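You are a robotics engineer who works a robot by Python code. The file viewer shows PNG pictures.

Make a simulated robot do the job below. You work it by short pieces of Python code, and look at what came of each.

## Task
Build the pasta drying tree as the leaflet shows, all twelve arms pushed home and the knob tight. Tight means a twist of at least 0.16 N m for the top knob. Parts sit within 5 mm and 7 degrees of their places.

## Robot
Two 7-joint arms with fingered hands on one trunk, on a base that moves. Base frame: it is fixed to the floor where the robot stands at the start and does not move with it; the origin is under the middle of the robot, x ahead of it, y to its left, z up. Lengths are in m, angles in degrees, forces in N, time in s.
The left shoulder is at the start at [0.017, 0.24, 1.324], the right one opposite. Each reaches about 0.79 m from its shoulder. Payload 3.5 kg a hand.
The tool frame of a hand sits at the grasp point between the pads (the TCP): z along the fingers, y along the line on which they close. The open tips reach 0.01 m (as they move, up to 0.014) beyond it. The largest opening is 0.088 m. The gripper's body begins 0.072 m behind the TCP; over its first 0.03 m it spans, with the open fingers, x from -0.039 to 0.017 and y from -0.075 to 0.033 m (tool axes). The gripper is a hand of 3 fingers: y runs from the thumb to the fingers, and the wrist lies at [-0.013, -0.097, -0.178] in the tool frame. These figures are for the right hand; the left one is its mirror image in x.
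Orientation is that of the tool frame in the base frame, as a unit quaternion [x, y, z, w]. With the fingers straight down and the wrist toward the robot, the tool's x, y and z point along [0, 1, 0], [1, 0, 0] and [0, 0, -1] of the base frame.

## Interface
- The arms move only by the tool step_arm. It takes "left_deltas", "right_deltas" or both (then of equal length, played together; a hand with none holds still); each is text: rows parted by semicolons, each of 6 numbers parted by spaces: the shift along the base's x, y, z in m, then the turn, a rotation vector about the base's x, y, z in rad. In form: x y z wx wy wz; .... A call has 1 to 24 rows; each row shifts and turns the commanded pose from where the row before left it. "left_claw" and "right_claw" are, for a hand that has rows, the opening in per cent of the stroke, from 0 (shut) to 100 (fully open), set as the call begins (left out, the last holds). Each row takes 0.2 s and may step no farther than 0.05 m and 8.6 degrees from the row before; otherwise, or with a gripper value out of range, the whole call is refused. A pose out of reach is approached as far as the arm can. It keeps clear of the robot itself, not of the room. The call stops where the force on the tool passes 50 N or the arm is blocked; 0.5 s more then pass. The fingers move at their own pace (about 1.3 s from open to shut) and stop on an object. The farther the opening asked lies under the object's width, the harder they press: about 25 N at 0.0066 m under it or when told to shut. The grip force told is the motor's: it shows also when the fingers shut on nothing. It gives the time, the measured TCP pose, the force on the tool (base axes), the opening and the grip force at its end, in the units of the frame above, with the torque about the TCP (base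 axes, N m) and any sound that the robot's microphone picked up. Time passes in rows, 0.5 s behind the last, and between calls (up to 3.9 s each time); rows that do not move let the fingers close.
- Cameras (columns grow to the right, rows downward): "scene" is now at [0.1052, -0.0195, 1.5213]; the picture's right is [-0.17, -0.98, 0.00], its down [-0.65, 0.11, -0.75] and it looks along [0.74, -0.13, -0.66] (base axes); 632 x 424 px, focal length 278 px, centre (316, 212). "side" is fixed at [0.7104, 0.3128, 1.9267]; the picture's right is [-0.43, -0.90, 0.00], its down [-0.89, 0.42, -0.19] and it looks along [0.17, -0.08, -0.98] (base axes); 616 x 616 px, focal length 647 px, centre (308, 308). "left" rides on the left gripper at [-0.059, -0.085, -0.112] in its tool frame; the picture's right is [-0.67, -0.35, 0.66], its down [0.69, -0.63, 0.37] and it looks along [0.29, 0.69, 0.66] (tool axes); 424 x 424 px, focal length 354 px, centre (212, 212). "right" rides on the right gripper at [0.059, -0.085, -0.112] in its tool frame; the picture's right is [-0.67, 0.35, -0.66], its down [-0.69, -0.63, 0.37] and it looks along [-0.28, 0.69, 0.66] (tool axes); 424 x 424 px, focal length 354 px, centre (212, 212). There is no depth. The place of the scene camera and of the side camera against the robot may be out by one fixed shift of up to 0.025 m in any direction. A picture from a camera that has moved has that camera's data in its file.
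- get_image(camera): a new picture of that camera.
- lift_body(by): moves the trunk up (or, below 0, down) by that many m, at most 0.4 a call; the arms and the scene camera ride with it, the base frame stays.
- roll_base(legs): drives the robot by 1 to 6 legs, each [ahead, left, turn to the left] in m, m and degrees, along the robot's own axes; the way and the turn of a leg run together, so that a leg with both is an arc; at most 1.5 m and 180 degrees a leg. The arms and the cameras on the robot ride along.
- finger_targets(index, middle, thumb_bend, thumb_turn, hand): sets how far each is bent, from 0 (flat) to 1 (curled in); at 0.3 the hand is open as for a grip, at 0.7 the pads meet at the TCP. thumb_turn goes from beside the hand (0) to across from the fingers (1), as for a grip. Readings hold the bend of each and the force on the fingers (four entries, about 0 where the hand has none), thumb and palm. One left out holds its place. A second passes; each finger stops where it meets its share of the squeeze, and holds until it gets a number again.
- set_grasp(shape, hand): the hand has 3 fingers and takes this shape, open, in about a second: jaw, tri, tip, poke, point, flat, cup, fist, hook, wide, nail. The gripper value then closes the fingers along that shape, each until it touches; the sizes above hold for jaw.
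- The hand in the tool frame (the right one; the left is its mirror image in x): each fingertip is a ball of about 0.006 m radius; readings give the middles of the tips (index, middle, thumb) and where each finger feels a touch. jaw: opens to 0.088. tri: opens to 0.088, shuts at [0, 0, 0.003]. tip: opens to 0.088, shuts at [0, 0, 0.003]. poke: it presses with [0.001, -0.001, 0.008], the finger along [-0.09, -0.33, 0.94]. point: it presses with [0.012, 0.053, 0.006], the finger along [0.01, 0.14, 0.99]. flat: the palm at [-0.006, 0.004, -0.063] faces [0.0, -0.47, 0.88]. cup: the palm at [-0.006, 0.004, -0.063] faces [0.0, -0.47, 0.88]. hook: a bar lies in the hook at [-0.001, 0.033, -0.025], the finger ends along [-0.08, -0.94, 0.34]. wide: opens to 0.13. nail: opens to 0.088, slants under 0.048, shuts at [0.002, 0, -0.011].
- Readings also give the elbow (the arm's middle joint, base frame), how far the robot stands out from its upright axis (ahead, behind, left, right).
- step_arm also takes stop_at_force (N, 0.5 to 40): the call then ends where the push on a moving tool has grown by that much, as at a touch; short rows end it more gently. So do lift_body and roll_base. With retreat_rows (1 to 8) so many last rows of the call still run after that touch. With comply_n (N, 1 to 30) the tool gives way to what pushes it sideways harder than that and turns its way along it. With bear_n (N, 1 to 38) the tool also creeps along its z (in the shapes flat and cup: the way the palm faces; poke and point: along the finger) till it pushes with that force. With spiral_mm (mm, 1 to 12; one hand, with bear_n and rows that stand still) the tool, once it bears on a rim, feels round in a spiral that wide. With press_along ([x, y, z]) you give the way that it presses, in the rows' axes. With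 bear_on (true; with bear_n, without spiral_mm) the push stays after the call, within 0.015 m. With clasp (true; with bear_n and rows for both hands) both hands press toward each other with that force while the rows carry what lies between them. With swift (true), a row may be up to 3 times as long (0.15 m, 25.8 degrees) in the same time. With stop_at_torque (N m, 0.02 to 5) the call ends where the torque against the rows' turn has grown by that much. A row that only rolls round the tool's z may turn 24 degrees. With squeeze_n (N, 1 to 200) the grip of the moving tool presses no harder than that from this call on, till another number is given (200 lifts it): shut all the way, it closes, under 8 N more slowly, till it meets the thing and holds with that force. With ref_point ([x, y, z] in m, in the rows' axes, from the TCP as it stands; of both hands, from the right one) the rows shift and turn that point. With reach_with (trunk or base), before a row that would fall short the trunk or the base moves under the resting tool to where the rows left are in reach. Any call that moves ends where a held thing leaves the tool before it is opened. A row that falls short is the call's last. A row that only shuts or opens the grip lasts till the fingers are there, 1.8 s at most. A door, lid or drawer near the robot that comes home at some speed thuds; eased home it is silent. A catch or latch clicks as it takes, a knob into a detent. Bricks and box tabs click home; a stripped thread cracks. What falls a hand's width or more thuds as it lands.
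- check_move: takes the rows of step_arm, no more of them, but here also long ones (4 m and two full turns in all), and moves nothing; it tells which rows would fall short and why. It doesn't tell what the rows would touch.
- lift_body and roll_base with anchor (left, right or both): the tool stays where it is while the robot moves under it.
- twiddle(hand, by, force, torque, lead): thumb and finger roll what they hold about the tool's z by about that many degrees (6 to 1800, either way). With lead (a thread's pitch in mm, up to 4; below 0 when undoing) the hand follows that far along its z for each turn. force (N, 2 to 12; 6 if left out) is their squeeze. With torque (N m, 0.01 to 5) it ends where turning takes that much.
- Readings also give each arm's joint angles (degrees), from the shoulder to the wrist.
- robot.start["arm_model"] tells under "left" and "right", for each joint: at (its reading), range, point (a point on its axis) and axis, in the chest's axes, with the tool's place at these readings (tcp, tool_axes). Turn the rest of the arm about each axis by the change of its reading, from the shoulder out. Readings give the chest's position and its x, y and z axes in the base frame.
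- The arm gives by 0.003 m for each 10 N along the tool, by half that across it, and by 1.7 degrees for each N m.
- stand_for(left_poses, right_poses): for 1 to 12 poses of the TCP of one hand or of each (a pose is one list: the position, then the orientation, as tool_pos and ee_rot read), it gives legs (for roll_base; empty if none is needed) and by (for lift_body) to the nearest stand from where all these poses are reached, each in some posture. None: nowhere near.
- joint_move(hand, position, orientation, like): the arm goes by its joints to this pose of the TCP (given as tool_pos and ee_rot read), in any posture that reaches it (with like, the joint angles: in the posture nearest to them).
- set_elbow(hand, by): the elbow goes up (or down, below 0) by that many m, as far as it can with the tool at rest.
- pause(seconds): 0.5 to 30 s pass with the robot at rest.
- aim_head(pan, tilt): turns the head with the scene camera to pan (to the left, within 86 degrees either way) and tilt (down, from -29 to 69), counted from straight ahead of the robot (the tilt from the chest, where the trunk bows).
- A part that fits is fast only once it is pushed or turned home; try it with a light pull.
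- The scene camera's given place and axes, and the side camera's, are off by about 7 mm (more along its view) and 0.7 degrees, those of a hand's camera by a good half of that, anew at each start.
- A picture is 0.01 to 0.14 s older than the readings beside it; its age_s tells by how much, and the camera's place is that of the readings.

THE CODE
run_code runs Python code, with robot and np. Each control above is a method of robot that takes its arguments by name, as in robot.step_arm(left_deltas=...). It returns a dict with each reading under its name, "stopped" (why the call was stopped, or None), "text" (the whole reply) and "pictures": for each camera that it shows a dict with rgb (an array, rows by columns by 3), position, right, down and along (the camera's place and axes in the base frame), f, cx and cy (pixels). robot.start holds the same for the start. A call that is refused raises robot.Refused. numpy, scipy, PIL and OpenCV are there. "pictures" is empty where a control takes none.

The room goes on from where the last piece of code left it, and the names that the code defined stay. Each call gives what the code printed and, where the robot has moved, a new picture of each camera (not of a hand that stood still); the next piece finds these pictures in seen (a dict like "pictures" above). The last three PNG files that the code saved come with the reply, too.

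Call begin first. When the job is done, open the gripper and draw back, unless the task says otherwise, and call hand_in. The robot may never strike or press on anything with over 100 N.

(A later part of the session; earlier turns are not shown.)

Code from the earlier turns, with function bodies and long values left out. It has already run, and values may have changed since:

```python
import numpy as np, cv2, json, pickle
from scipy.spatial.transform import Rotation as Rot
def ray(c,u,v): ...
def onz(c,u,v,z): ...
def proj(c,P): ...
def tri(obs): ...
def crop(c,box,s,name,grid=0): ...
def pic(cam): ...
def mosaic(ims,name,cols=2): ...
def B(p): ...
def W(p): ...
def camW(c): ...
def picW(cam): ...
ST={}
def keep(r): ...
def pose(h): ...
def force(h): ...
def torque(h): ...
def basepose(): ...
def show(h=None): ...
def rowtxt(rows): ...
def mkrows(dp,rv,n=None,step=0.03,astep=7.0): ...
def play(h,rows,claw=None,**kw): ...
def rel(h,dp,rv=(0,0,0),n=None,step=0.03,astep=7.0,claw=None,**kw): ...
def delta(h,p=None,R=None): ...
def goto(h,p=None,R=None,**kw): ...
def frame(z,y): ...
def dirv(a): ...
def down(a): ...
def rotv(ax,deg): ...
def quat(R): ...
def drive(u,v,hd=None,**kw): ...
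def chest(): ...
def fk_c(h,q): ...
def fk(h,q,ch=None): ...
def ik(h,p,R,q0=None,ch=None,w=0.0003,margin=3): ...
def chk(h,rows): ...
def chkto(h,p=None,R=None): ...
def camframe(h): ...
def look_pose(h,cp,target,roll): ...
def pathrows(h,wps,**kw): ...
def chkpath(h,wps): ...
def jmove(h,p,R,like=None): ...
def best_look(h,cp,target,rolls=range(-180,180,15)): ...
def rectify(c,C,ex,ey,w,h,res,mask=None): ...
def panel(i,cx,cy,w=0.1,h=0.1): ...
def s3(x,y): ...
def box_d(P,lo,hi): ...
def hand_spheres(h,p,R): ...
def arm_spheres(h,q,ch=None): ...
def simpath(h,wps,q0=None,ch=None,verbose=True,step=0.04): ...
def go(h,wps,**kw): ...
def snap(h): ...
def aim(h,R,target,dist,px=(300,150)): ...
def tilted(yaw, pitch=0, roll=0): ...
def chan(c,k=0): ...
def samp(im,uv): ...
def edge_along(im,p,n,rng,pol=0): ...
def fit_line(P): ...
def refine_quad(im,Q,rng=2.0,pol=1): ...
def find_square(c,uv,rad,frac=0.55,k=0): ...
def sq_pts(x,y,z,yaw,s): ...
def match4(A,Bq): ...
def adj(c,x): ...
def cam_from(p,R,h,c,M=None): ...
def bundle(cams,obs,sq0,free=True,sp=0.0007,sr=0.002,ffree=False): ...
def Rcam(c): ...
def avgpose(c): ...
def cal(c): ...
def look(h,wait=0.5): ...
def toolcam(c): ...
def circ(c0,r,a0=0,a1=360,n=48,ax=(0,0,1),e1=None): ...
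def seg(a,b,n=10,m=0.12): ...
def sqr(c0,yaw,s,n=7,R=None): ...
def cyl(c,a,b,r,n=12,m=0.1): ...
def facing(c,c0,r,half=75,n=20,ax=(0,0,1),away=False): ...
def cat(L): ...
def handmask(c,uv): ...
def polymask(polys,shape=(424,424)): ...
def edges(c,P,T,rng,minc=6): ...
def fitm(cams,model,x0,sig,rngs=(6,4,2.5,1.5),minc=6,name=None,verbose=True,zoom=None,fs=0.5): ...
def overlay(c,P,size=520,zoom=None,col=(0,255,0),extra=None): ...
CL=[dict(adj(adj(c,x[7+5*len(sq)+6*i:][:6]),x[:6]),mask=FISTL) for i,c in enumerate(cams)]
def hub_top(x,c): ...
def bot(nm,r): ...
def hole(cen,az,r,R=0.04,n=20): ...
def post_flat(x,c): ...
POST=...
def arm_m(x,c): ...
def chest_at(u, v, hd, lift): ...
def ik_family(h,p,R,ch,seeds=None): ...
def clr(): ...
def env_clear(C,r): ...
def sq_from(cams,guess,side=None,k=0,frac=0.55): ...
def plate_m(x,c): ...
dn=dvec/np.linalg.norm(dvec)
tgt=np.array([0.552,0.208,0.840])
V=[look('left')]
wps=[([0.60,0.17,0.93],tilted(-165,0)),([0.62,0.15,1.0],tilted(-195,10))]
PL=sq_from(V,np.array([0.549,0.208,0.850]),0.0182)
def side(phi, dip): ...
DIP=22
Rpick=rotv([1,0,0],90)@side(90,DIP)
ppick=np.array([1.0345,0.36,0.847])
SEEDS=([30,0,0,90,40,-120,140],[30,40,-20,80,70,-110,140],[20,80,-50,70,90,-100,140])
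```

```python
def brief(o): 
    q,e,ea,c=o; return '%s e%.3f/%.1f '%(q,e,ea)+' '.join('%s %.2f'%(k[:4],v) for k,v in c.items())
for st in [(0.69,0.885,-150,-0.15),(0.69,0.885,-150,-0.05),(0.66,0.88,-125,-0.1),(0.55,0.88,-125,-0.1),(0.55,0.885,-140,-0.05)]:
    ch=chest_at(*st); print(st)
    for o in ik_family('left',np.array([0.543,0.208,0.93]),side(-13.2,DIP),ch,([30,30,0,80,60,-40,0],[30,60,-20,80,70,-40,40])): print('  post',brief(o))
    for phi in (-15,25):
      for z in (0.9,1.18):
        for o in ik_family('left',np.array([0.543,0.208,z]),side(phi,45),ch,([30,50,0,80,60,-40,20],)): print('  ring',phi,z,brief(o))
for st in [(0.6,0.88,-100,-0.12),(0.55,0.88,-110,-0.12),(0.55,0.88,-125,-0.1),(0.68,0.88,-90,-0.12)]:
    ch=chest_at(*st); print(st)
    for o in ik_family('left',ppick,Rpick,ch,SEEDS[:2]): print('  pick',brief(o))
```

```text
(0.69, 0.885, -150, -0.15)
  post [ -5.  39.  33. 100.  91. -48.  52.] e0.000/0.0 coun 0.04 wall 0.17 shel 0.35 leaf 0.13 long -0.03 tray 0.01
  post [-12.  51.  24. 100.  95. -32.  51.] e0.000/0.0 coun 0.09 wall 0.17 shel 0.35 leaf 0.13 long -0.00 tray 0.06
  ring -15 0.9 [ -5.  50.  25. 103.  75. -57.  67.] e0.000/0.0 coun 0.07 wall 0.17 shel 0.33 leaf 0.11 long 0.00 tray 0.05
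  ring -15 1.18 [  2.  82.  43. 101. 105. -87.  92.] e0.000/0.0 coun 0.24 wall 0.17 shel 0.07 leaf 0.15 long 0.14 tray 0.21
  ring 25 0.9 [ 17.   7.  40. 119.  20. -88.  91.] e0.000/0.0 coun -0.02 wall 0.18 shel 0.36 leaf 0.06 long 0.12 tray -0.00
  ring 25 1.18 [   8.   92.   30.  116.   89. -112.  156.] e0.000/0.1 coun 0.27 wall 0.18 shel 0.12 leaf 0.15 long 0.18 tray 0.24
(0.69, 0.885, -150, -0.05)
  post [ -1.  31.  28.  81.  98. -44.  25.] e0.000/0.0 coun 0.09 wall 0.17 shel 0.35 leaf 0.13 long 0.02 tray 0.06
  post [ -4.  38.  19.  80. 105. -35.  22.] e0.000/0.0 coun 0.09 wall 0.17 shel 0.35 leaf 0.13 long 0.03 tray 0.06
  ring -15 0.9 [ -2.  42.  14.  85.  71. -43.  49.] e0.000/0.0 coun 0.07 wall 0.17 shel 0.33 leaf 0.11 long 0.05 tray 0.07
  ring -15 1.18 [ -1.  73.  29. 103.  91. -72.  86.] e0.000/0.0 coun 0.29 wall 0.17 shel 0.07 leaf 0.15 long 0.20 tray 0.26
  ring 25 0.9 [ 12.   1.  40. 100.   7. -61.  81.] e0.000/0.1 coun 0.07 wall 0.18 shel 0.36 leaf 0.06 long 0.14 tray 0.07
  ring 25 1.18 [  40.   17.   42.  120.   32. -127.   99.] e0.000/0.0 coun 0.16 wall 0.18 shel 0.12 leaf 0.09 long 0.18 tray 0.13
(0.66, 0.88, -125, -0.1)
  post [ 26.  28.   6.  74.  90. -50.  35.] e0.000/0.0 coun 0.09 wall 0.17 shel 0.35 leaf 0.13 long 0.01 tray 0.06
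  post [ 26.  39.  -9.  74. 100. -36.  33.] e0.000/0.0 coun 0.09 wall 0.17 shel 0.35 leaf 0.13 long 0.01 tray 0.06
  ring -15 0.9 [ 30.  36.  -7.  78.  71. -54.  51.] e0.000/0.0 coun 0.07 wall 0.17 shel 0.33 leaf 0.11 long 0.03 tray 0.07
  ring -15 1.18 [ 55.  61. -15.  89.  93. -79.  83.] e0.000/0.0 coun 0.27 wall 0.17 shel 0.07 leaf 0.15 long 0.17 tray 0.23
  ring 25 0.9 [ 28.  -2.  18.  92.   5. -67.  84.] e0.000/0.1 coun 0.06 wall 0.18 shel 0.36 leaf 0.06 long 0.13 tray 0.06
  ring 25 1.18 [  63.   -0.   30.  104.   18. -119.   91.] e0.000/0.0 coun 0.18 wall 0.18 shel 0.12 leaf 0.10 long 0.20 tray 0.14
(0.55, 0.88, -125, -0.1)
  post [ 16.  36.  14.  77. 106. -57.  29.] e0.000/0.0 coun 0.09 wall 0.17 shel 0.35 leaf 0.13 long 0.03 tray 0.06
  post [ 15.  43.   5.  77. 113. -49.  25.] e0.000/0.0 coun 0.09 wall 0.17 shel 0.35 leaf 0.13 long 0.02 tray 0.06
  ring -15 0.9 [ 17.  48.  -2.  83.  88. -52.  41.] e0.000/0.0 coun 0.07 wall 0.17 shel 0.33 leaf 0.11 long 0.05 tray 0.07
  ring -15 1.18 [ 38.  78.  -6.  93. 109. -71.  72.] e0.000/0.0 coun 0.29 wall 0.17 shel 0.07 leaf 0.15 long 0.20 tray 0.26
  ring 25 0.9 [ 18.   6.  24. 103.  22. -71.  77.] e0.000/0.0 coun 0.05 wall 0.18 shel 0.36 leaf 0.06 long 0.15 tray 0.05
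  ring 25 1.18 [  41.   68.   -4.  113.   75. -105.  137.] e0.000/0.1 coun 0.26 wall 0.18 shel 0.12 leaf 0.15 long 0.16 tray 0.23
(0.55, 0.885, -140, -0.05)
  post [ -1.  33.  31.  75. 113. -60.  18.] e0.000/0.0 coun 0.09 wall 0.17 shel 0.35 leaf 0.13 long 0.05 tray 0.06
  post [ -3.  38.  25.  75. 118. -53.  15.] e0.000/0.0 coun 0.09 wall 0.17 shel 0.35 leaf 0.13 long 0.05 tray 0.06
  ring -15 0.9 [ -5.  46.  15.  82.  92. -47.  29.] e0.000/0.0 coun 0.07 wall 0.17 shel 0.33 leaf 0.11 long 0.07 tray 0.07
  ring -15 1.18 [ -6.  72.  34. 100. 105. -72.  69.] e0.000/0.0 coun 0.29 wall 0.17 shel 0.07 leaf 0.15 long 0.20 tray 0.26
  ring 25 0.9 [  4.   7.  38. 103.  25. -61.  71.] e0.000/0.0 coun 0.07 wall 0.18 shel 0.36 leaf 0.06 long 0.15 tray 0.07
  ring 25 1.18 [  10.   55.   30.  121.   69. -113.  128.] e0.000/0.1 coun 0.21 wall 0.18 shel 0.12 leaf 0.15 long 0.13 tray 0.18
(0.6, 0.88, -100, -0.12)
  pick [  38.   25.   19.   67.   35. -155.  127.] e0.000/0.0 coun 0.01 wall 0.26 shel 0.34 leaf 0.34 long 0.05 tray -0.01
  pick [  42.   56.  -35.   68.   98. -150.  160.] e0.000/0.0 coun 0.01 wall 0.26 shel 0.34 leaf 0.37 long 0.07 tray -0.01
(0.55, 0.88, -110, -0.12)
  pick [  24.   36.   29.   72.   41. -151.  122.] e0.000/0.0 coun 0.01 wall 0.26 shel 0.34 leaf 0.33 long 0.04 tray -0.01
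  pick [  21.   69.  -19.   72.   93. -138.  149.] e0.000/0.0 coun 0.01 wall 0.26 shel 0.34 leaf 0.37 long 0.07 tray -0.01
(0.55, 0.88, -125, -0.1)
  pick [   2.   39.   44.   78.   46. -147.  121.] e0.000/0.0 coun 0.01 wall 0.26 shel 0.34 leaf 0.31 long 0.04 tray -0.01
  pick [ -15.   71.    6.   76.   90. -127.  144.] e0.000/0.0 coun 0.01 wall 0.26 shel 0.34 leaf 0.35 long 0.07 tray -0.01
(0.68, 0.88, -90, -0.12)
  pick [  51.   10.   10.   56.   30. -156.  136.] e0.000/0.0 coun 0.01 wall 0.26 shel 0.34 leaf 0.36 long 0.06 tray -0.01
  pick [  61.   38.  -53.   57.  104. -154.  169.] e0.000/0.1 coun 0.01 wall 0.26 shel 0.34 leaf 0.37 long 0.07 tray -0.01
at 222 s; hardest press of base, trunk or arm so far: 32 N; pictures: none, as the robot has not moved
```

```python
wps=[([0.70,0.2,1.04],tilted(-150,5)),([0.78,0.25,1.04],tilted(-110,0))]
simpath('left',wps); r=go('left',wps)
r=keep(robot.lift_body(by=0.07,anchor='left'))
r=drive(0.56,0.89,-135,anchor='left'); show(); clr()
keep(robot.aim_head(pan=50,tilt=40))
wps=[([0.95,0.3,1.0],tilted(-50,0,-10)),(ppick+[0,0,0.09],Rpick),(ppick,Rpick)]
simpath('left',wps); print(chkpath('left',wps))
```

```text
[0.7  0.2  1.04] [-29.  71.  59. 102. 115. -86.  15.] err 0.000 0.0 {'counter': 0.18, 'wall': 0.126, 'shelf': 0.139, 'leaf': 0.204, 'long': 0.129, 'tray': 0.146} elbow [0.98 0.44 1.1 ]
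   [0.78 0.25 1.04] [-50.  63.  73. 123. 100. -96.  65.] err 0.000 0.0 {'counter': 0.208, 'wall': 0.199, 'shelf': 0.149, 'leaf': 0.216, 'long': 0.126, 'tray': 0.174} elbow [1.04 0.5  1.12]
left p [0.7809 0.2515 1.0404] y [-0.342 -0.94  -0.002] z [ 0.003  0.001 -1.   ] F [ 0.2 -0.8  0.1] T [-0.01  0.04 -0.01] open 0.0 grip 0.1 q [-34.4, 66.3, 49.2, 110.6, 91.0, -83.7, 43.4]
right p [0.0456 0.6534 1.1615] y [-0.302 -0.309  0.902] z [-0.643 -0.633 -0.432] F [-0.2  0.7 -0.2] T [-0.02 -0.03  0.  ] open 0.0877 grip 0.1 q [18.9, -3.0, 1.1, 130.6, 6.4, -50.3, 14.2]
base [   0.5592    0.888  -135.1   ] trunk [-0.297, 0.158] t 232.7
left {'counter': 0.21, 'wall': 0.222, 'shelf': 0.175, 'leaf': 0.217, 'long': 0.126, 'tray': 0.176} elbow [0.98 0.57 1.15]
right {'counter': 0.315, 'wall': 0.662, 'shelf': 0.552, 'leaf': 0.272, 'long': 0.711, 'tray': 0.513} elbow [0.31 0.95 0.94]
   [0.95 0.3  1.  ] [-45.  47.  58. 113.  71. -94.  91.] err 0.000 0.0 {'counter': 0.168, 'wall': 0.23, 'shelf': 0.195, 'leaf': 0.231, 'long': 0.083, 'tray': 0.134} elbow [0.99 0.67 1.11]
   [1.034 0.36  0.937] [ -45.   72.   32.   84.  102. -132.  147.] err 0.000 0.0 {'counter': 0.104, 'wall': 0.264, 'shelf': 0.242, 'leaf': 0.323, 'long': 0.085, 'tray': 0.071} elbow [0.99 0.58 1.18]
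   [1.034 0.36  0.847] [ -31.   65.   19.   75.   86. -121.  140.] err 0.000 0.0 {'counter': 0.014, 'wall': 0.264, 'shelf': 0.298, 'leaf': 0.347, 'long': 0.066, 'tray': -0.012} elbow [0.97 0.57 1.12]
every row is in reach
left fingertips at the last pose, as now bent (base frame): [[1.261, 0.424, 0.889], [1.255, 0.435, 0.894], [1.279, 0.431, 0.856]]
at 234 s; hardest press of base, trunk or arm so far: 32 N; pictures: scene, right, left, side
```

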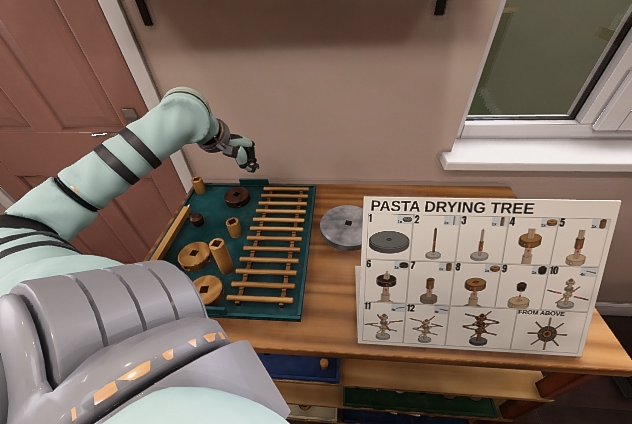

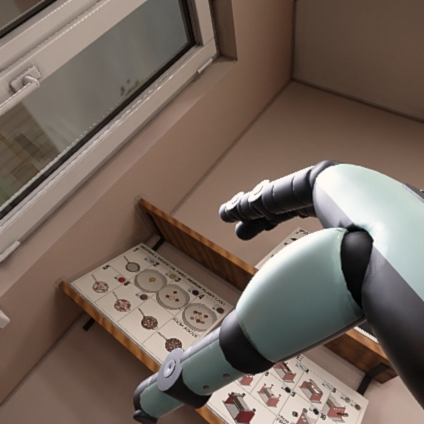

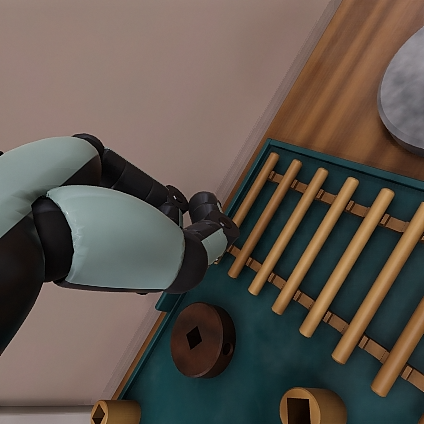

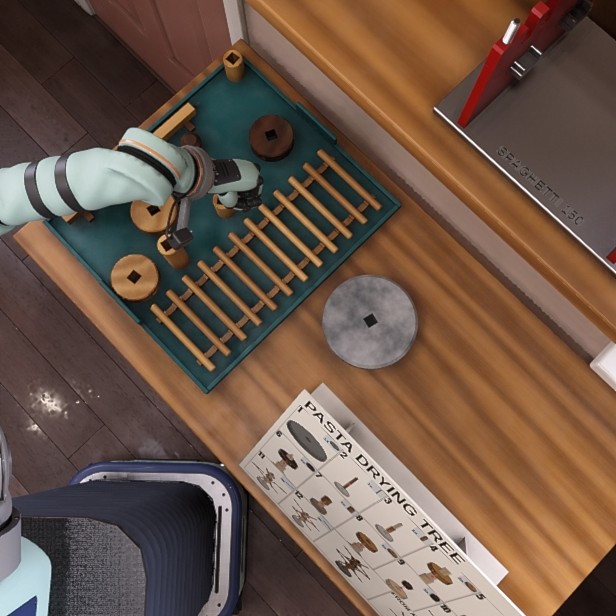

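```python
keep(robot.set_grasp(shape='jaw',hand='left'))
Rpick=rotv([0,0,1],0.48)@Rpick
r=go('left',[([0.95,0.3,1.0],tilted(-50,0,-10)),(ppick+[0,0,0.06],Rpick)],claw=40); show('left'); print(ST['left_fingertips'])
c=look('left')
print('rim corner outer top',tri([(CL[8],150.3,337),(CL[4],164.5,371)]))
def rim_m(x,c):
    a=np.array([x[0]+0.0012,0.17,x[2]]); b=np.array([x[0]-0.0012,0.45,x[2]]); e=np.array([x[1],0,0])
    return cat([seg(a+e,b+e,24,0.02)])
xr=fitm([CL[i] for i in (4,8,5,1,11,9)],rim_m,[1.066,0.0,0.84],[.005,1e-6,.005],name='a.png')
overlay(c,np.vstack([post_flat(POST,c)[0],rim_m(xr,c)[0]]),800,zoom=424).save('b.png')
```

```text
left p [1.0336 0.3592 0.9059] y [1.    0.008 0.003] z [-0.     0.378 -0.926] F [-0.1 -0.5  0.2] T [-0.02 -0.02  0.02] open 0.0359 grip 0.1 q [-38.6, 67.9, 28.7, 81.9, 96.2, -132.5, 146.4]
[[-0.0046, 0.0239, 0.0027], [0.0082, 0.024, 0.0027], [0.0, -0.0253, 0.0017]]
rim corner outer top (array([0.9367, 0.4244, 1.0465]), [array([-86.3, -42.1]), array([  87.1, -228. ])])
fit [1.0672 0.     0.8341] sd [0.0002 0.     0.0004] n 74 med|r| 0.15 inl 0.86
at 239 s; hardest press of base, trunk or arm so far: 32 N; pictures: scene, left, side, a.png, b.png
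```

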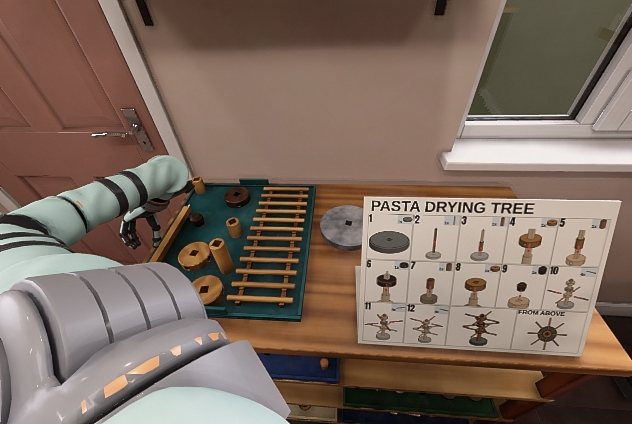

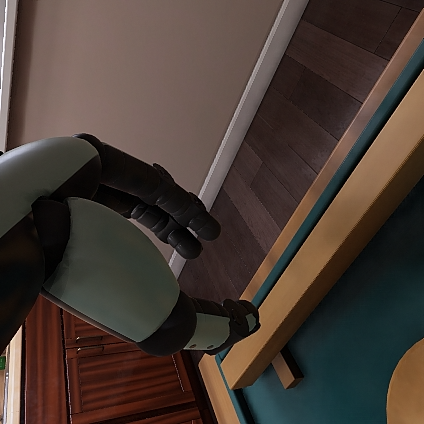

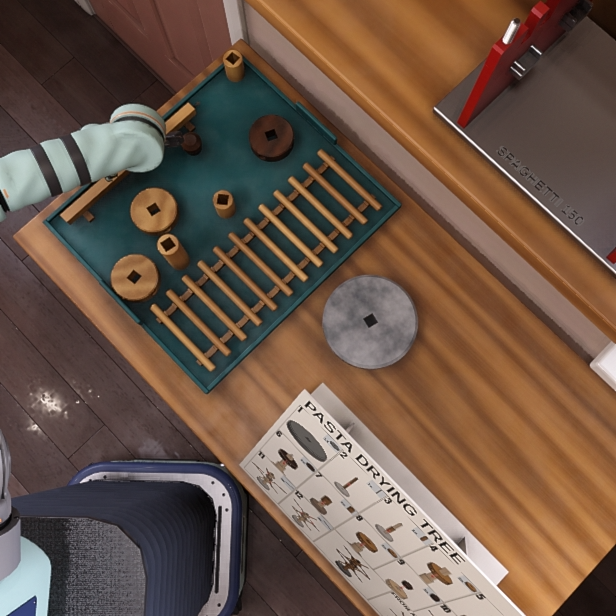

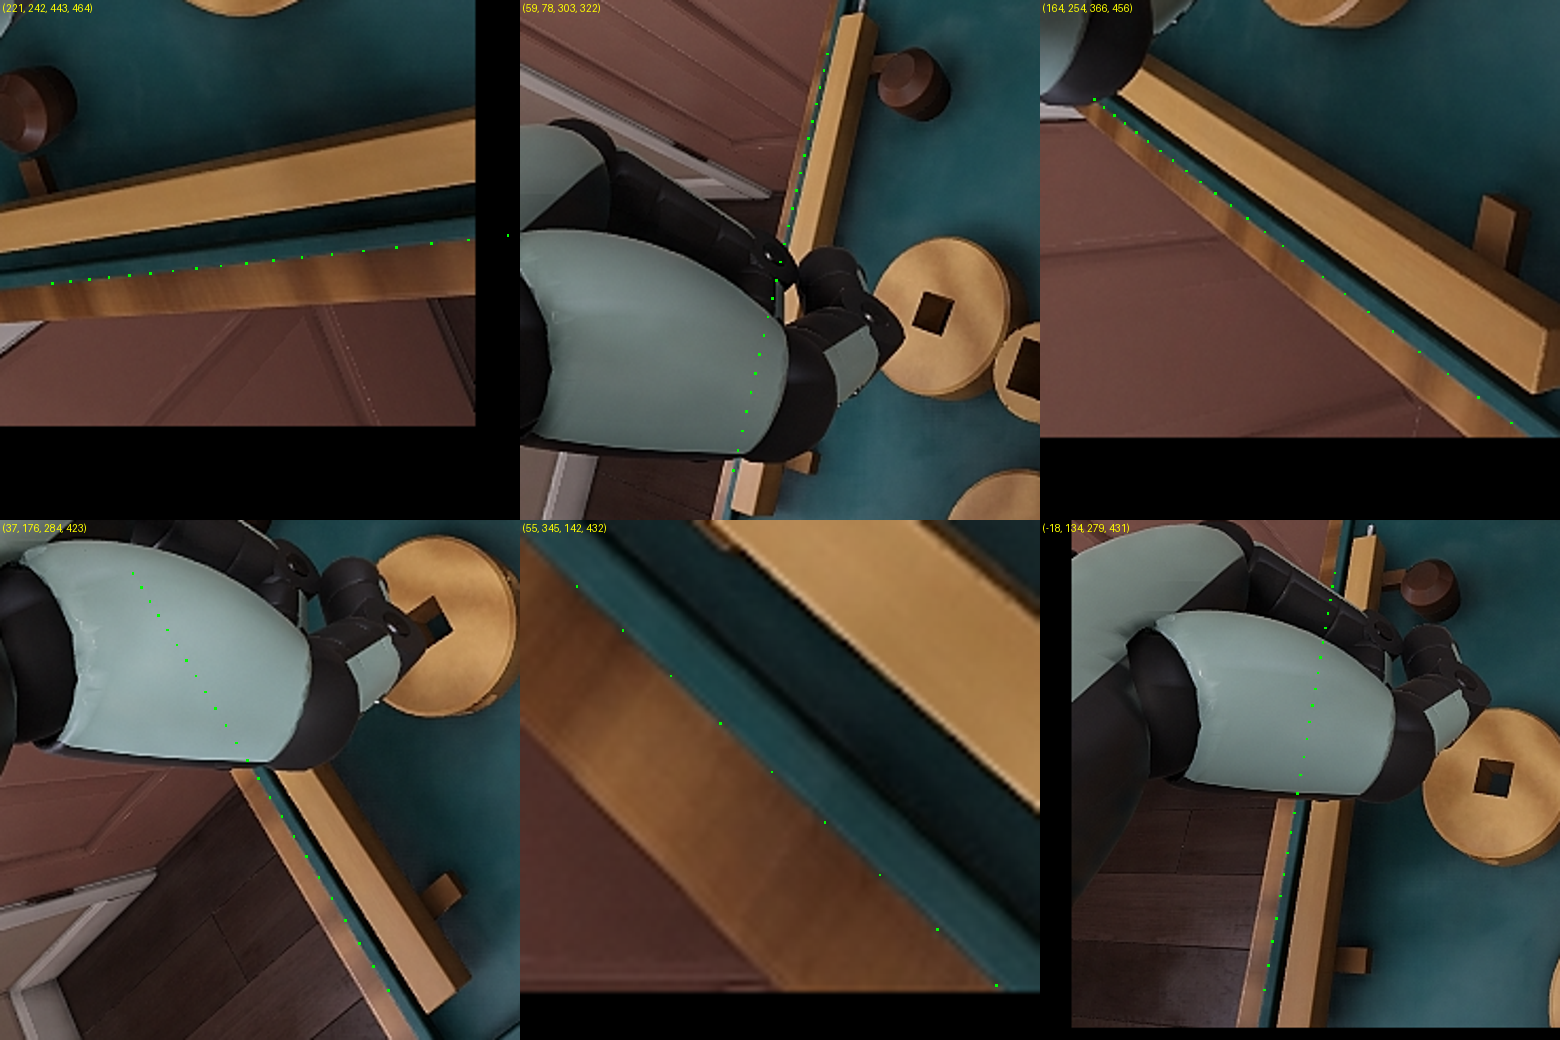

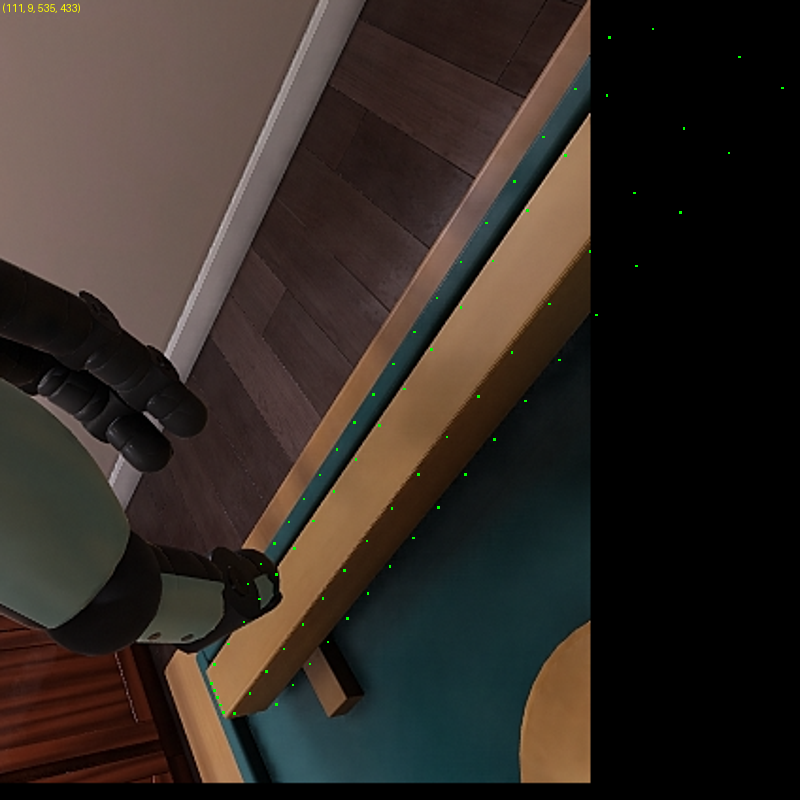

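```python
HANDL=polymask([[(0,145),(85,128),(165,160),(228,225),(205,265),(195,290),(266,300),(266,335),(215,362),(150,362),(50,305),(0,365)]])
c['mask']=HANDL
xp=fitm([c],lambda x,c: post_flat(np.r_[POST[0]+x[0],POST[1]+x[1],POST[2]+x[0]+x[3],POST[3]+x[1],POST[4]+x[2],POST[5]],c),[0.001,0,0.001,0],[.004,.004,.004,.001],rngs=(8,5,3,1.5),name='a.png')
uc=POST[0]+xp[0]+(POST[2]+xp[3]-POST[0])*(0.36-POST[1])/(POST[3]-POST[1]); zc=POST[4]+xp[2]-0.0087; print(uc,zc)
```

```text
fit [ 0.0018  0.0027 -0.0012  0.0005] sd [0.0004 0.0009 0.0006 0.0003] n 46 med|r| 0.06 inl 1.00
1.0367296296609805 0.844530921741776
at 239 s; hardest press of base, trunk or arm so far: 32 N; pictures: a.png
```

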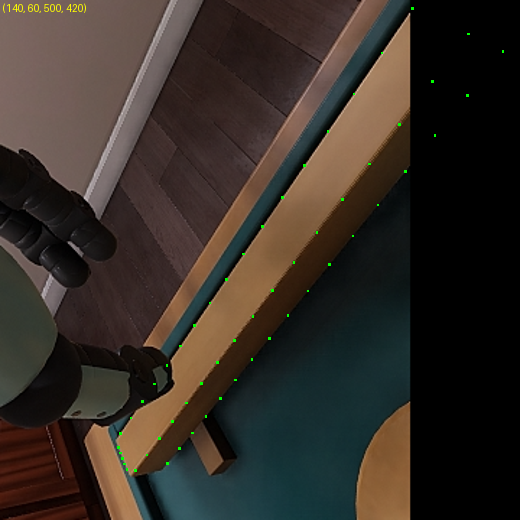

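```python
tp=c['tp']; d=np.array([uc+0.0005,0.362,0.8475])-tp
r=rel('left',[d[0],d[1],d[2]+0.02],n=3,claw=34)
r=rel('left',[0,0,-0.02],n=5,stop_at_force=3); show('left'); print(ST['left_finger forces'])
if not r['stopped']:
    r=rel('left',[0,0,0],n=4,claw=0); show('left'); print(ST['left_finger forces'],ST['left_fingertips']); print(r['text'])
```

```text
left p [1.0372 0.3618 0.849 ] y [1.    0.003 0.005] z [ 0.003  0.378 -0.926] F [1.1 0.2 0.4] T [-0.   -0.04 -0.02] open 0.0288 grip 0.1 q [-31.3, 63.1, 21.3, 75.5, 84.6, -123.8, 140.2]
[0.6, 0.0, 0.0, 0.0, 0.0, 0.0]
left p [1.037  0.3619 0.8487] y [1.    0.003 0.005] z [ 0.003  0.378 -0.926] F [-0.8  0.4  0.4] T [-0.   -0.04 -0.01] open 0.0103 grip 25.0 q [-31.3, 63.1, 21.3, 75.6, 84.6, -123.8, 140.2]
[16.7, 7.0, 0.1, 0.1, 23.6, 0.0] [[-0.0032, 0.0108, 0.0035], [0.0094, 0.0118, 0.003], [0.0007, -0.0128, 0.002]]
clock: 243.7
left_tool_pos: [1.2604, 0.4508, 0.8487]
left_ee_rot: [0.571, 0.798, 0.114, -0.155]
left_wrist_force: [-0.9, 0.1, 0.4]
left_mean force: [0.13, 0.0, 0.18]
left_wrist_torque: [0.01, -0.04, -0.01]
left_opening: 0.0103
left_grasp_force: 25.0
left_shape: jaw
left_bend: [0.65, 0.65, 0.63, 1.0]
left_finger forces: [16.7, 7.0, 0.1, 0.1, 23.6, 0.0]
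left_fingertips: [[-0.0032, 0.0108, 0.0035], [0.0094, 0.0118, 0.003], [0.0007, -0.0128, 0.002]]
left_touch: [[-0.0022, 0.0081, 0.0036], [0.0084, 0.0084, 0.0025], [0.001, -0.0093, 0.0012]]
left_joint angles: [-31.3, 63.1, 21.3, 75.6, 84.6, -123.8, 140.2]
left_elbow: [1.1273, 0.6312, 1.1167]
right_tool_pos: [0.2278, 0.4112, 1.1617]
right_ee_rot: [0.824, -0.193, -0.126, 0.518]
right_wrist_force: [0.4, 0.9, -0.3]
right_mean force: [0.03, -0.07, 0.04]
right_wrist_torque: [-0.02, 0.01, 0.03]
right_opening: 0.0877
right_grasp_force: 0.0
right_shape: jaw
right_bend: [0.3, 0.3, 0.3, 0.97]
right_finger forces: [0.0, 0.0, 0.1, 0.1, 0.0, 0.0]
right_fingertips: [[0.0048, 0.0492, 0.0023], [-0.0092, 0.0506, 0.0035], [-0.0003, -0.0503, 0.0003]]
right_joint angles: [18.9, -2.9, 1.1, 130.6, 6.4, -50.3, 14.2]
right_elbow: [0.3808, 0.7701, 0.9352]
left joints allow a turn about the tool's z of: [150.0, -30.0]
trunk travel left (down, up): [-0.297, 0.158]
robot x, y, heading: [0.6396, 0.797, -116.5]
stands out: [0.562, 0.262, 0.764, 0.299]
chest position: [0.6444, 0.8041, 1.2219]
chest axes: [[-0.4452, -0.8929, -0.0681], [0.895, -0.4461, -0.0018], [-0.0288, -0.0618, 0.9977]]
head pan, tilt: [50.0, 40.0]
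hardest press of base, trunk or arm so far: 32 N
stops so far: 3
at 244 s; hardest press of base, trunk or arm so far: 32 N; pictures: scene, left, side
```

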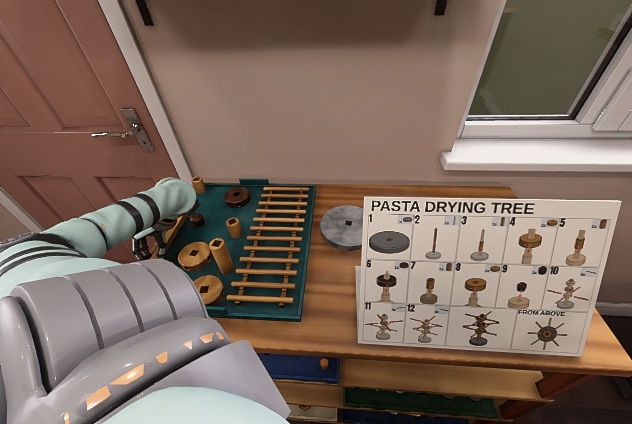

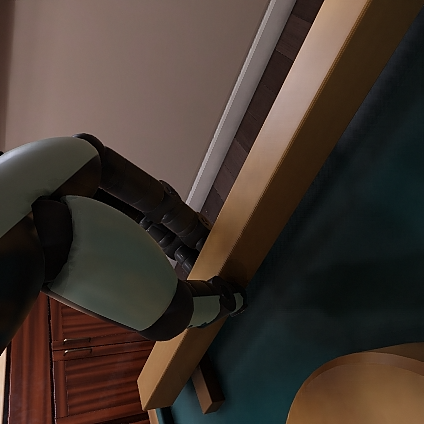

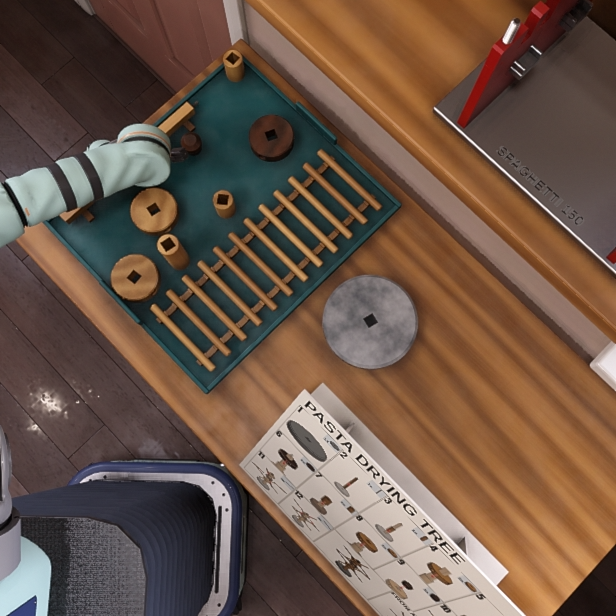

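```python
c0=look('left',0)
r=rel('left',[0,0,0.02],n=4); r=rel('left',[0,0,0.12],n=6); show('left'); print(ST['left_finger forces'])
c1=look('left')
def post_m(x,c,lo=0.0,hi=0.297,w=0.0173,R0=np.eye(3),n=30):
    # x: foot centre (3), rotation vector (3); local z runs up the post
    R=Rot.from_rotvec(x[3:6]).as_matrix()@R0; f=np.asarray(x[:3]); cp=R.T@(c['position']-f); L=[]
    N=[np.array(v,float) for v in([1,0,0],[0,1,0],[-1,0,0],[0,-1,0])]; vis=[(cp-nn*w/2)@nn>0 for nn in N] if 'vis' not in c else c['vis']
    for k in range(4):
        cor=(N[k]+N[(k+1)%4])*w/2
        if vis[k] or vis[(k+1)%4]: L.append(seg(f+R@(cor+[0,0,lo]),f+R@(cor+[0,0,hi]),n,0.02))
        if vis[k]:
            c2=(N[k]+N[(k-1)%4])*w/2
            if lo==0: L.append(seg(f+R@cor,f+R@c2,7,0.15))
            if hi>=0.297: L.append(seg(f+R@(cor+[0,0,hi]),f+R@(c2+[0,0,hi]),7,0.15))
    return cat(L)
def fixvis(c,f,R,w=0.0173):
    cp=R.T@(c['position']-f); d=dict(c); d['vis']=[(cp-np.array(v)*w/2)@np.array(v)>0.004 for v in([1,0,0],[0,1,0],[-1,0,0],[0,-1,0])]; return d
GRIPL=polymask([[(0,145),(85,128),(165,160),(215,215),(190,272),(240,272),(252,300),(235,325),(190,335),(160,348),(50,305),(0,365)]])
Rp0=frame([0,-1,0],[1,0,0]); Rp0=rotv([0,0,1],0.48)@Rp0
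f_t=c0['tR'].T@(np.array([1.0361,0.4639,0.8455])-c0['tp']); R_t=c0['tR'].T@Rp0
for cc,nm in((c0,'a.png'),(c1,'b.png')):
    tc=fixvis(toolcam(cc),f_t,R_t); tc['mask']=GRIPL
    xh=fitm([tc],lambda x,c: post_m(x,c,0,0.2,R0=R_t),np.r_[f_t,0,0,0],[.003]*3+[.05]*3,rngs=(8,5,3,1.5),name=nm)
print(f_t)
```

```text
left p [1.0358 0.3616 0.9892] y [1.    0.002 0.003] z [ 0.002  0.376 -0.926] F [ 0.2 -0.3 -0.8] T [ 0.07  0.02 -0.02] open 0.0102 grip 25.1 q [-53.5, 74.1, 43.3, 87.6, 110.9, -139.4, 150.8]
[16.0, 7.8, 0.0, 0.1, 23.9, 0.0]
fit [ 0.093  -0.0004  0.0404  0.0219  0.005   0.0076] sd [0.001  0.0005 0.0009 0.0041 0.0037 0.0043] n 82 med|r| 0.08 inl 0.95
fit [ 0.0926 -0.0045  0.0415 -0.0285 -0.0548  0.0433] sd [0.0019 0.0009 0.0017 0.0089 0.0064 0.0081] n 44 med|r| 0.96 inl 0.48
[ 0.093  -0.0013  0.0409]
at 247 s; hardest press of base, trunk or arm so far: 32 N; pictures: scene, left, side, a.png, b.png
```

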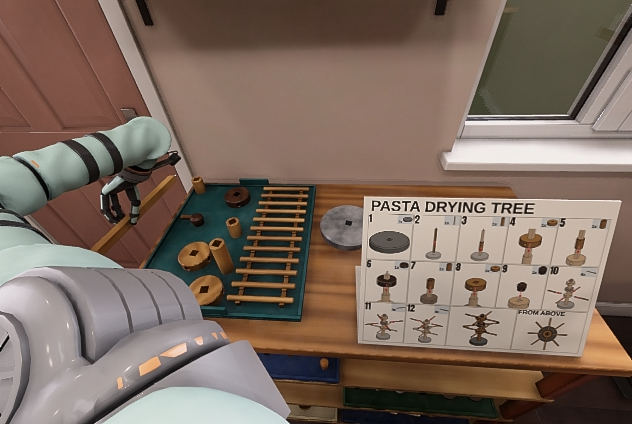

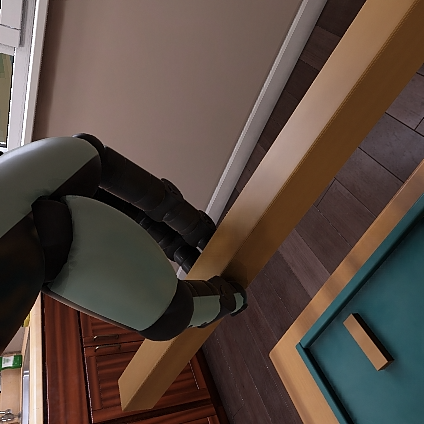

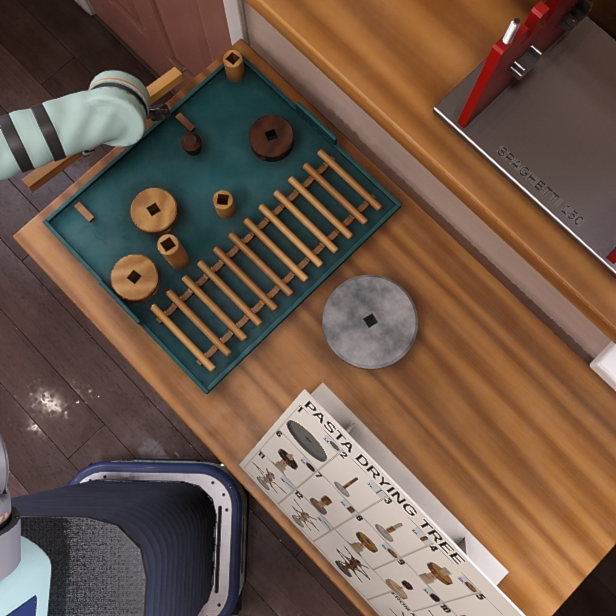

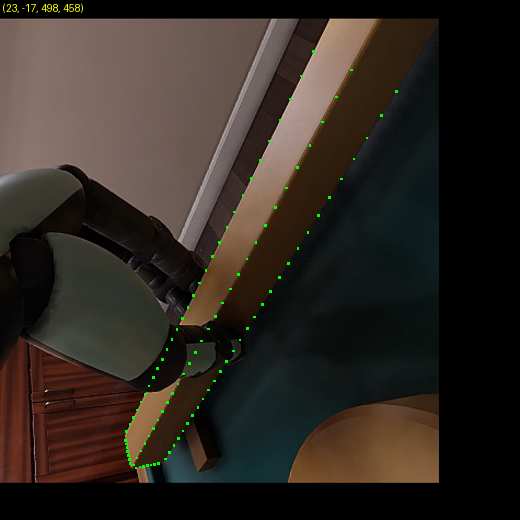

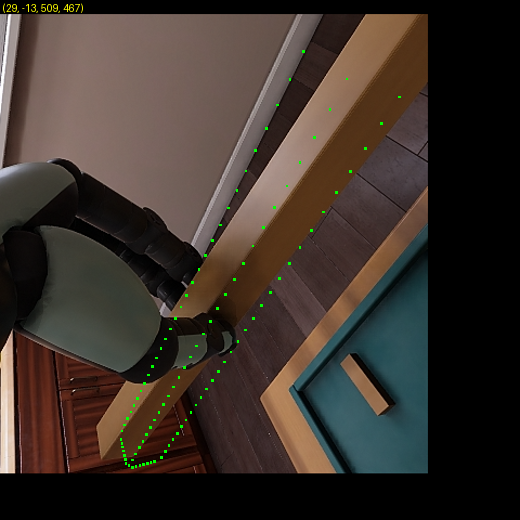

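```python
def fit_post_hand(cc,f0,R0,angs=(0,),name='a.png',hi=0.2):
    best=None
    for a in angs:
        Ra=rotv([0,1,0],a); f=Ra@(f0-[0,0,0.003])+[0,0,0.003]; R=Ra@R0
        tc=fixvis(toolcam(cc),f,R); tc['mask']=GRIPL
        m=lambda x,c: post_m(x,c,0,hi,R0=R)
        x=fitm([tc],m,np.r_[f,0,0,0],[.003]*3+[.04]*3,rngs=(7,4,2.5,1.5),verbose=False)
        Pp,T=m(x,tc); e,n,ok=edges(tc,Pp,T,1.5); sc_=(np.abs(((proj(tc,Pp)-e)*n).sum(1))[ok]<0.5).sum()
        if best is None or sc_>best[0]: best=(sc_,x,R,tc,a)
    sc_,x,R,tc,a=best; Rn=Rot.from_rotvec(x[3:]).as_matrix()@R
    print('inliers',sc_,'a',a,'foot',x[:3],'axis',Rn[:,2],'dip %.1f'%np.degrees(np.arctan2(-Rn[2,2],-Rn[0,2])),'face',Rn[:,1])
    if name: overlay(tc,post_m(x,tc,0,hi,R0=R)[0],800).save(name)
    return x[:3],Rn
fh,Rh=fit_post_hand(c1,f_t,R_t,angs=(4,6,8,10,12))
wps=[([1.0,0.34,1.06],side(80,75)),([0.92,0.3,1.08],side(50,35)),([0.8,0.26,1.08],side(20,14)),([0.66,0.22,1.06],side(-13.2,14)),([0.543,0.208,1.0],side(-13.2,14)),([0.543,0.208,0.928],side(-13.2,14))]
simpath('left',wps); print(chkpath('left',wps))
```

```text
inliers 70 a 8 foot [0.0962 0.0003 0.0291] axis [-0.9658 -0.0027 -0.2595] dip 15.0 face [-0.0164  0.9986  0.0503]
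   [1.   0.34 1.06] [ -51.   52.   67.  118.   85. -127.  145.] err 0.000 0.0 {'counter': 0.18, 'wall': 0.285, 'shelf': 0.2, 'leaf': 0.362, 'long': 0.135, 'tray': 0.146} elbow [1.01 0.67 1.15]
   [0.92 0.3  1.08] [-32.  26.  74. 125.  71. -76.  94.] err 0.000 0.0 {'counter': 0.198, 'wall': 0.291, 'shelf': 0.226, 'leaf': 0.356, 'long': 0.146, 'tray': 0.197} elbow [0.93 0.72 1.01]
   [0.8  0.26 1.08] [-18.  26.  67. 111. 100. -67.  61.] err 0.000 0.0 {'counter': 0.132, 'wall': 0.235, 'shelf': 0.27, 'leaf': 0.265, 'long': 0.129, 'tray': 0.134} elbow [0.89 0.66 0.98]
   [0.66 0.22 1.06] [  0.  39.  50.  88. 121. -84.  46.] err 0.000 0.0 {'counter': 0.11, 'wall': 0.178, 'shelf': 0.239, 'leaf': 0.179, 'long': 0.067, 'tray': 0.093} elbow [0.85 0.55 1.  ]
   [0.543 0.208 1.   ] [ 11.  28.  40.  85. 104. -74.  40.] err 0.000 0.0 {'counter': 0.085, 'wall': 0.166, 'shelf': 0.257, 'leaf': 0.136, 'long': 0.046, 'tray': 0.063} elbow [0.77 0.54 0.97]
   [0.543 0.208 0.928] [ 13.  23.  42.  74. 106. -75.  25.] err 0.000 0.0 {'counter': 0.076, 'wall': 0.166, 'shelf': 0.363, 'leaf': 0.128, 'long': 0.042, 'tray': 0.043} elbow [0.75 0.55 0.96]
every row is in reach
left fingertips at the last pose, as now bent (base frame): [[0.838, 0.136, 0.93], [0.842, 0.135, 0.916], [0.839, 0.16, 0.925]]
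at 247 s; hardest press of base, trunk or arm so far: 32 N; pictures: scene, side, a.png
```

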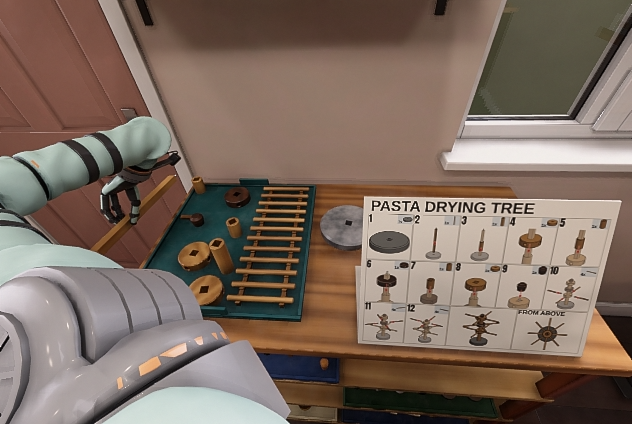

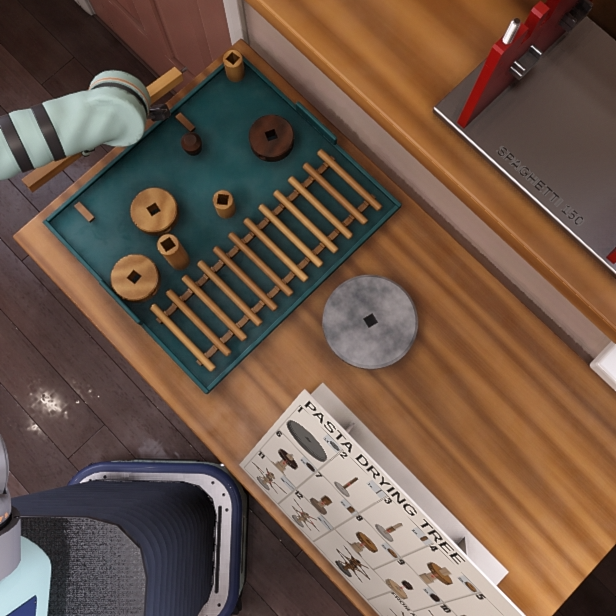

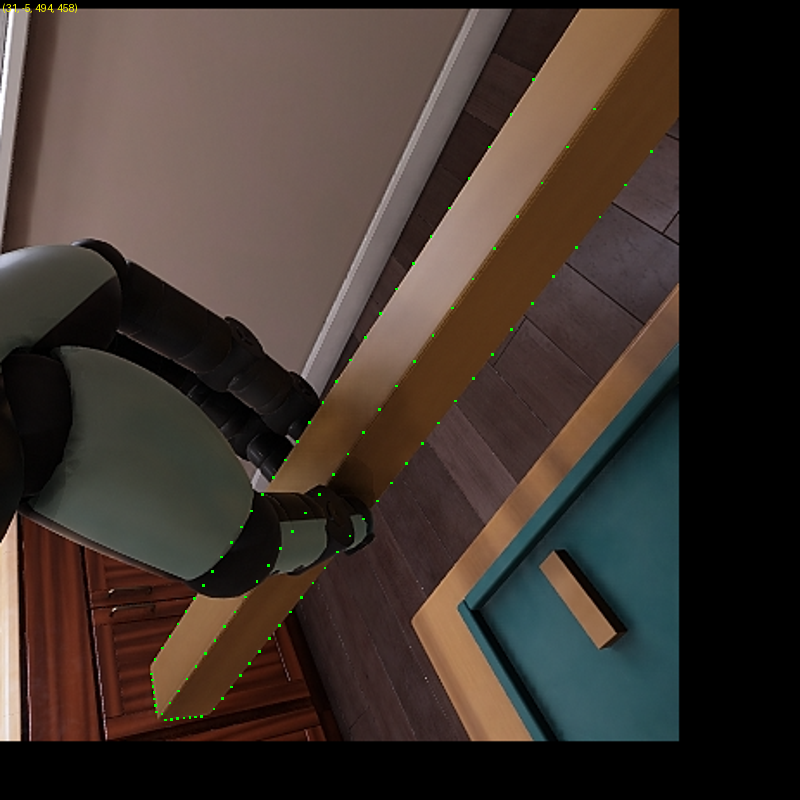

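```python
r=go('left',wps[:3],astep=5,step=0.02); show('left'); clr(); print(ST['left_finger forces'])
c2=look('left'); fh,Rh=fit_post_hand(c2,fh,Rh,angs=(-4,-2,0,2,4))
```

```text
left p [0.8024 0.2608 1.0781] y [ 0.337 -0.942 -0.005] z [-0.916 -0.326 -0.235] F [ 0.5  0.  -0.5] T [-0.01  0.01  0.01] open 0.0095 grip 24.7 q [-18.3, 25.6, 67.8, 111.0, 101.9, -66.9, 60.5]
left {'counter': 0.134, 'wall': 0.237, 'shelf': 0.272, 'leaf': 0.267, 'long': 0.129, 'tray': 0.135} elbow [0.89 0.66 0.98]
right {'counter': 0.313, 'wall': 0.661, 'shelf': 0.552, 'leaf': 0.271, 'long': 0.71, 'tray': 0.512} elbow [0.31 0.94 0.94]
[17.3, 6.3, 0.0, 0.0, 23.6, 0.0]
inliers 79 a -4 foot [0.0936 0.0003 0.0351] axis [-0.9493  0.0023 -0.3143] dip 18.3 face [ 0.0039  1.     -0.0045]
at 253 s; hardest press of base, trunk or arm so far: 32 N; pictures: scene, left, side, a.png
```

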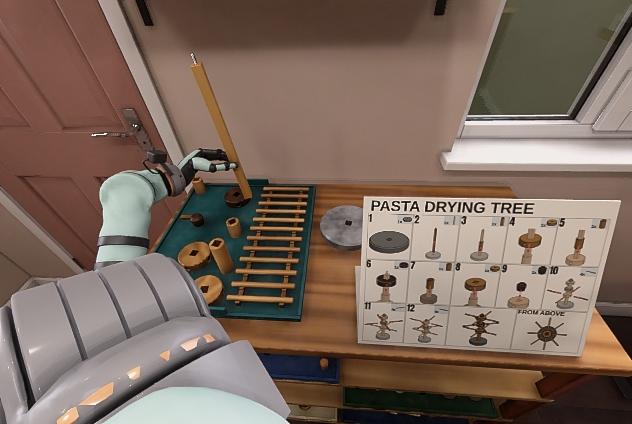

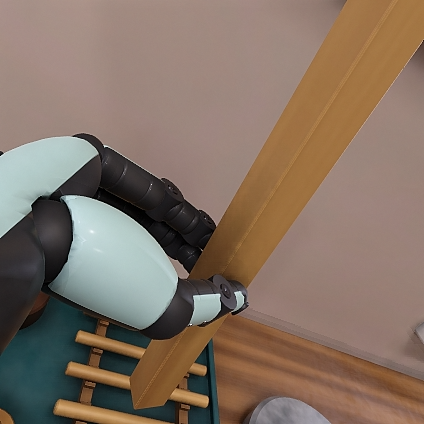

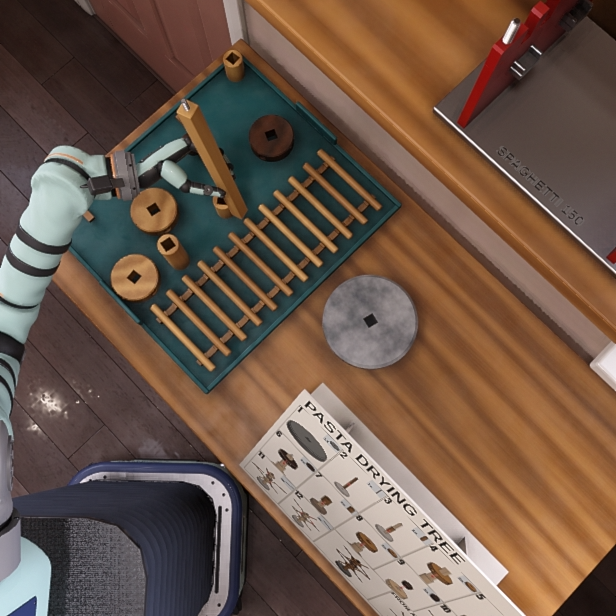

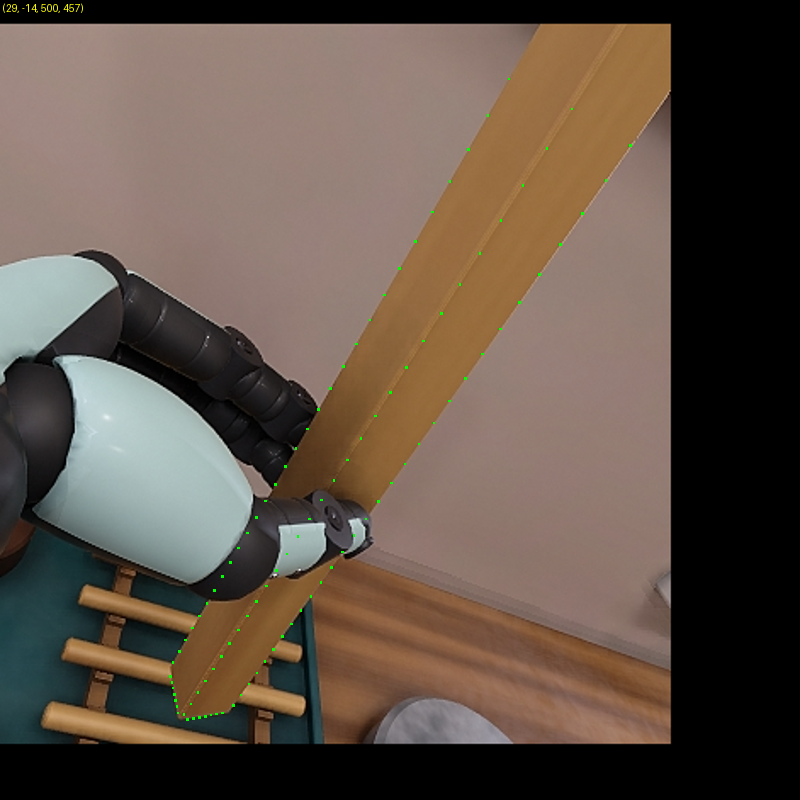

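```python
def post_tool(foot,yaw,fh,Rh):
    R=frame([0,0,1],dirv(yaw))@Rh.T; return np.asarray(foot)-R@fh,R
yawP=PL[3]-180
p,R=post_tool([0.66,0.22,0.96],yawP,fh,Rh)
r=go('left',[(p,R)],astep=5,step=0.02); clr()
r=keep(robot.set_elbow(hand='left',by=0.08)); show('left'); clr()
p,R=post_tool([0.595,0.205,0.89],yawP,fh,Rh)
simpath('left',[(p,R)])
r=go('left',[(p,R)],step=0.02); clr()
c3=look('left'); fh,Rh=fit_post_hand(c3,fh,Rh)
```

```text
left {'counter': 0.128, 'wall': 0.177, 'shelf': 0.232, 'leaf': 0.183, 'long': 0.078, 'tray': 0.104} elbow [0.87 0.55 1.01]
right {'counter': 0.313, 'wall': 0.659, 'shelf': 0.55, 'leaf': 0.269, 'long': 0.708, 'tray': 0.51} elbow [0.31 0.95 0.93]
left p [0.6624 0.2193 1.0616] y [-0.229 -0.973 -0.004] z [-0.925  0.219 -0.309] F [-0.6 -0.2 -0.8] T [-0.02 -0.02 -0.01] open 0.0096 grip 24.8 q [-18.8, 60.1, 31.7, 87.8, 141.7, -54.2, 25.7]
left {'counter': 0.21, 'wall': 0.177, 'shelf': 0.231, 'leaf': 0.182, 'long': 0.121, 'tray': 0.183} elbow [0.94 0.55 1.09]
right {'counter': 0.313, 'wall': 0.66, 'shelf': 0.551, 'leaf': 0.27, 'long': 0.71, 'tray': 0.512} elbow [0.31 0.95 0.94]
   [0.599 0.205 0.99 ] [ -6.  53.  19.  82. 133. -49.  19.] err 0.000 0.0 {'counter': 0.149, 'wall': 0.163, 'shelf': 0.262, 'leaf': 0.169, 'long': 0.059, 'tray': 0.115} elbow [0.89 0.53 1.05]
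left {'counter': 0.15, 'wall': 0.163, 'shelf': 0.295, 'leaf': 0.169, 'long': 0.059, 'tray': 0.116} elbow [0.89 0.53 1.05]
right {'counter': 0.313, 'wall': 0.66, 'shelf': 0.551, 'leaf': 0.27, 'long': 0.709, 'tray': 0.511} elbow [0.31 0.94 0.93]
inliers 73 a 0 foot [0.094  0.0008 0.035 ] axis [-0.9488 -0.0058 -0.3159] dip 18.4 face [-0.0325  0.9963  0.0792]
at 259 s; hardest press of base, trunk or arm so far: 32 N; pictures: scene, left, side, a.png
```

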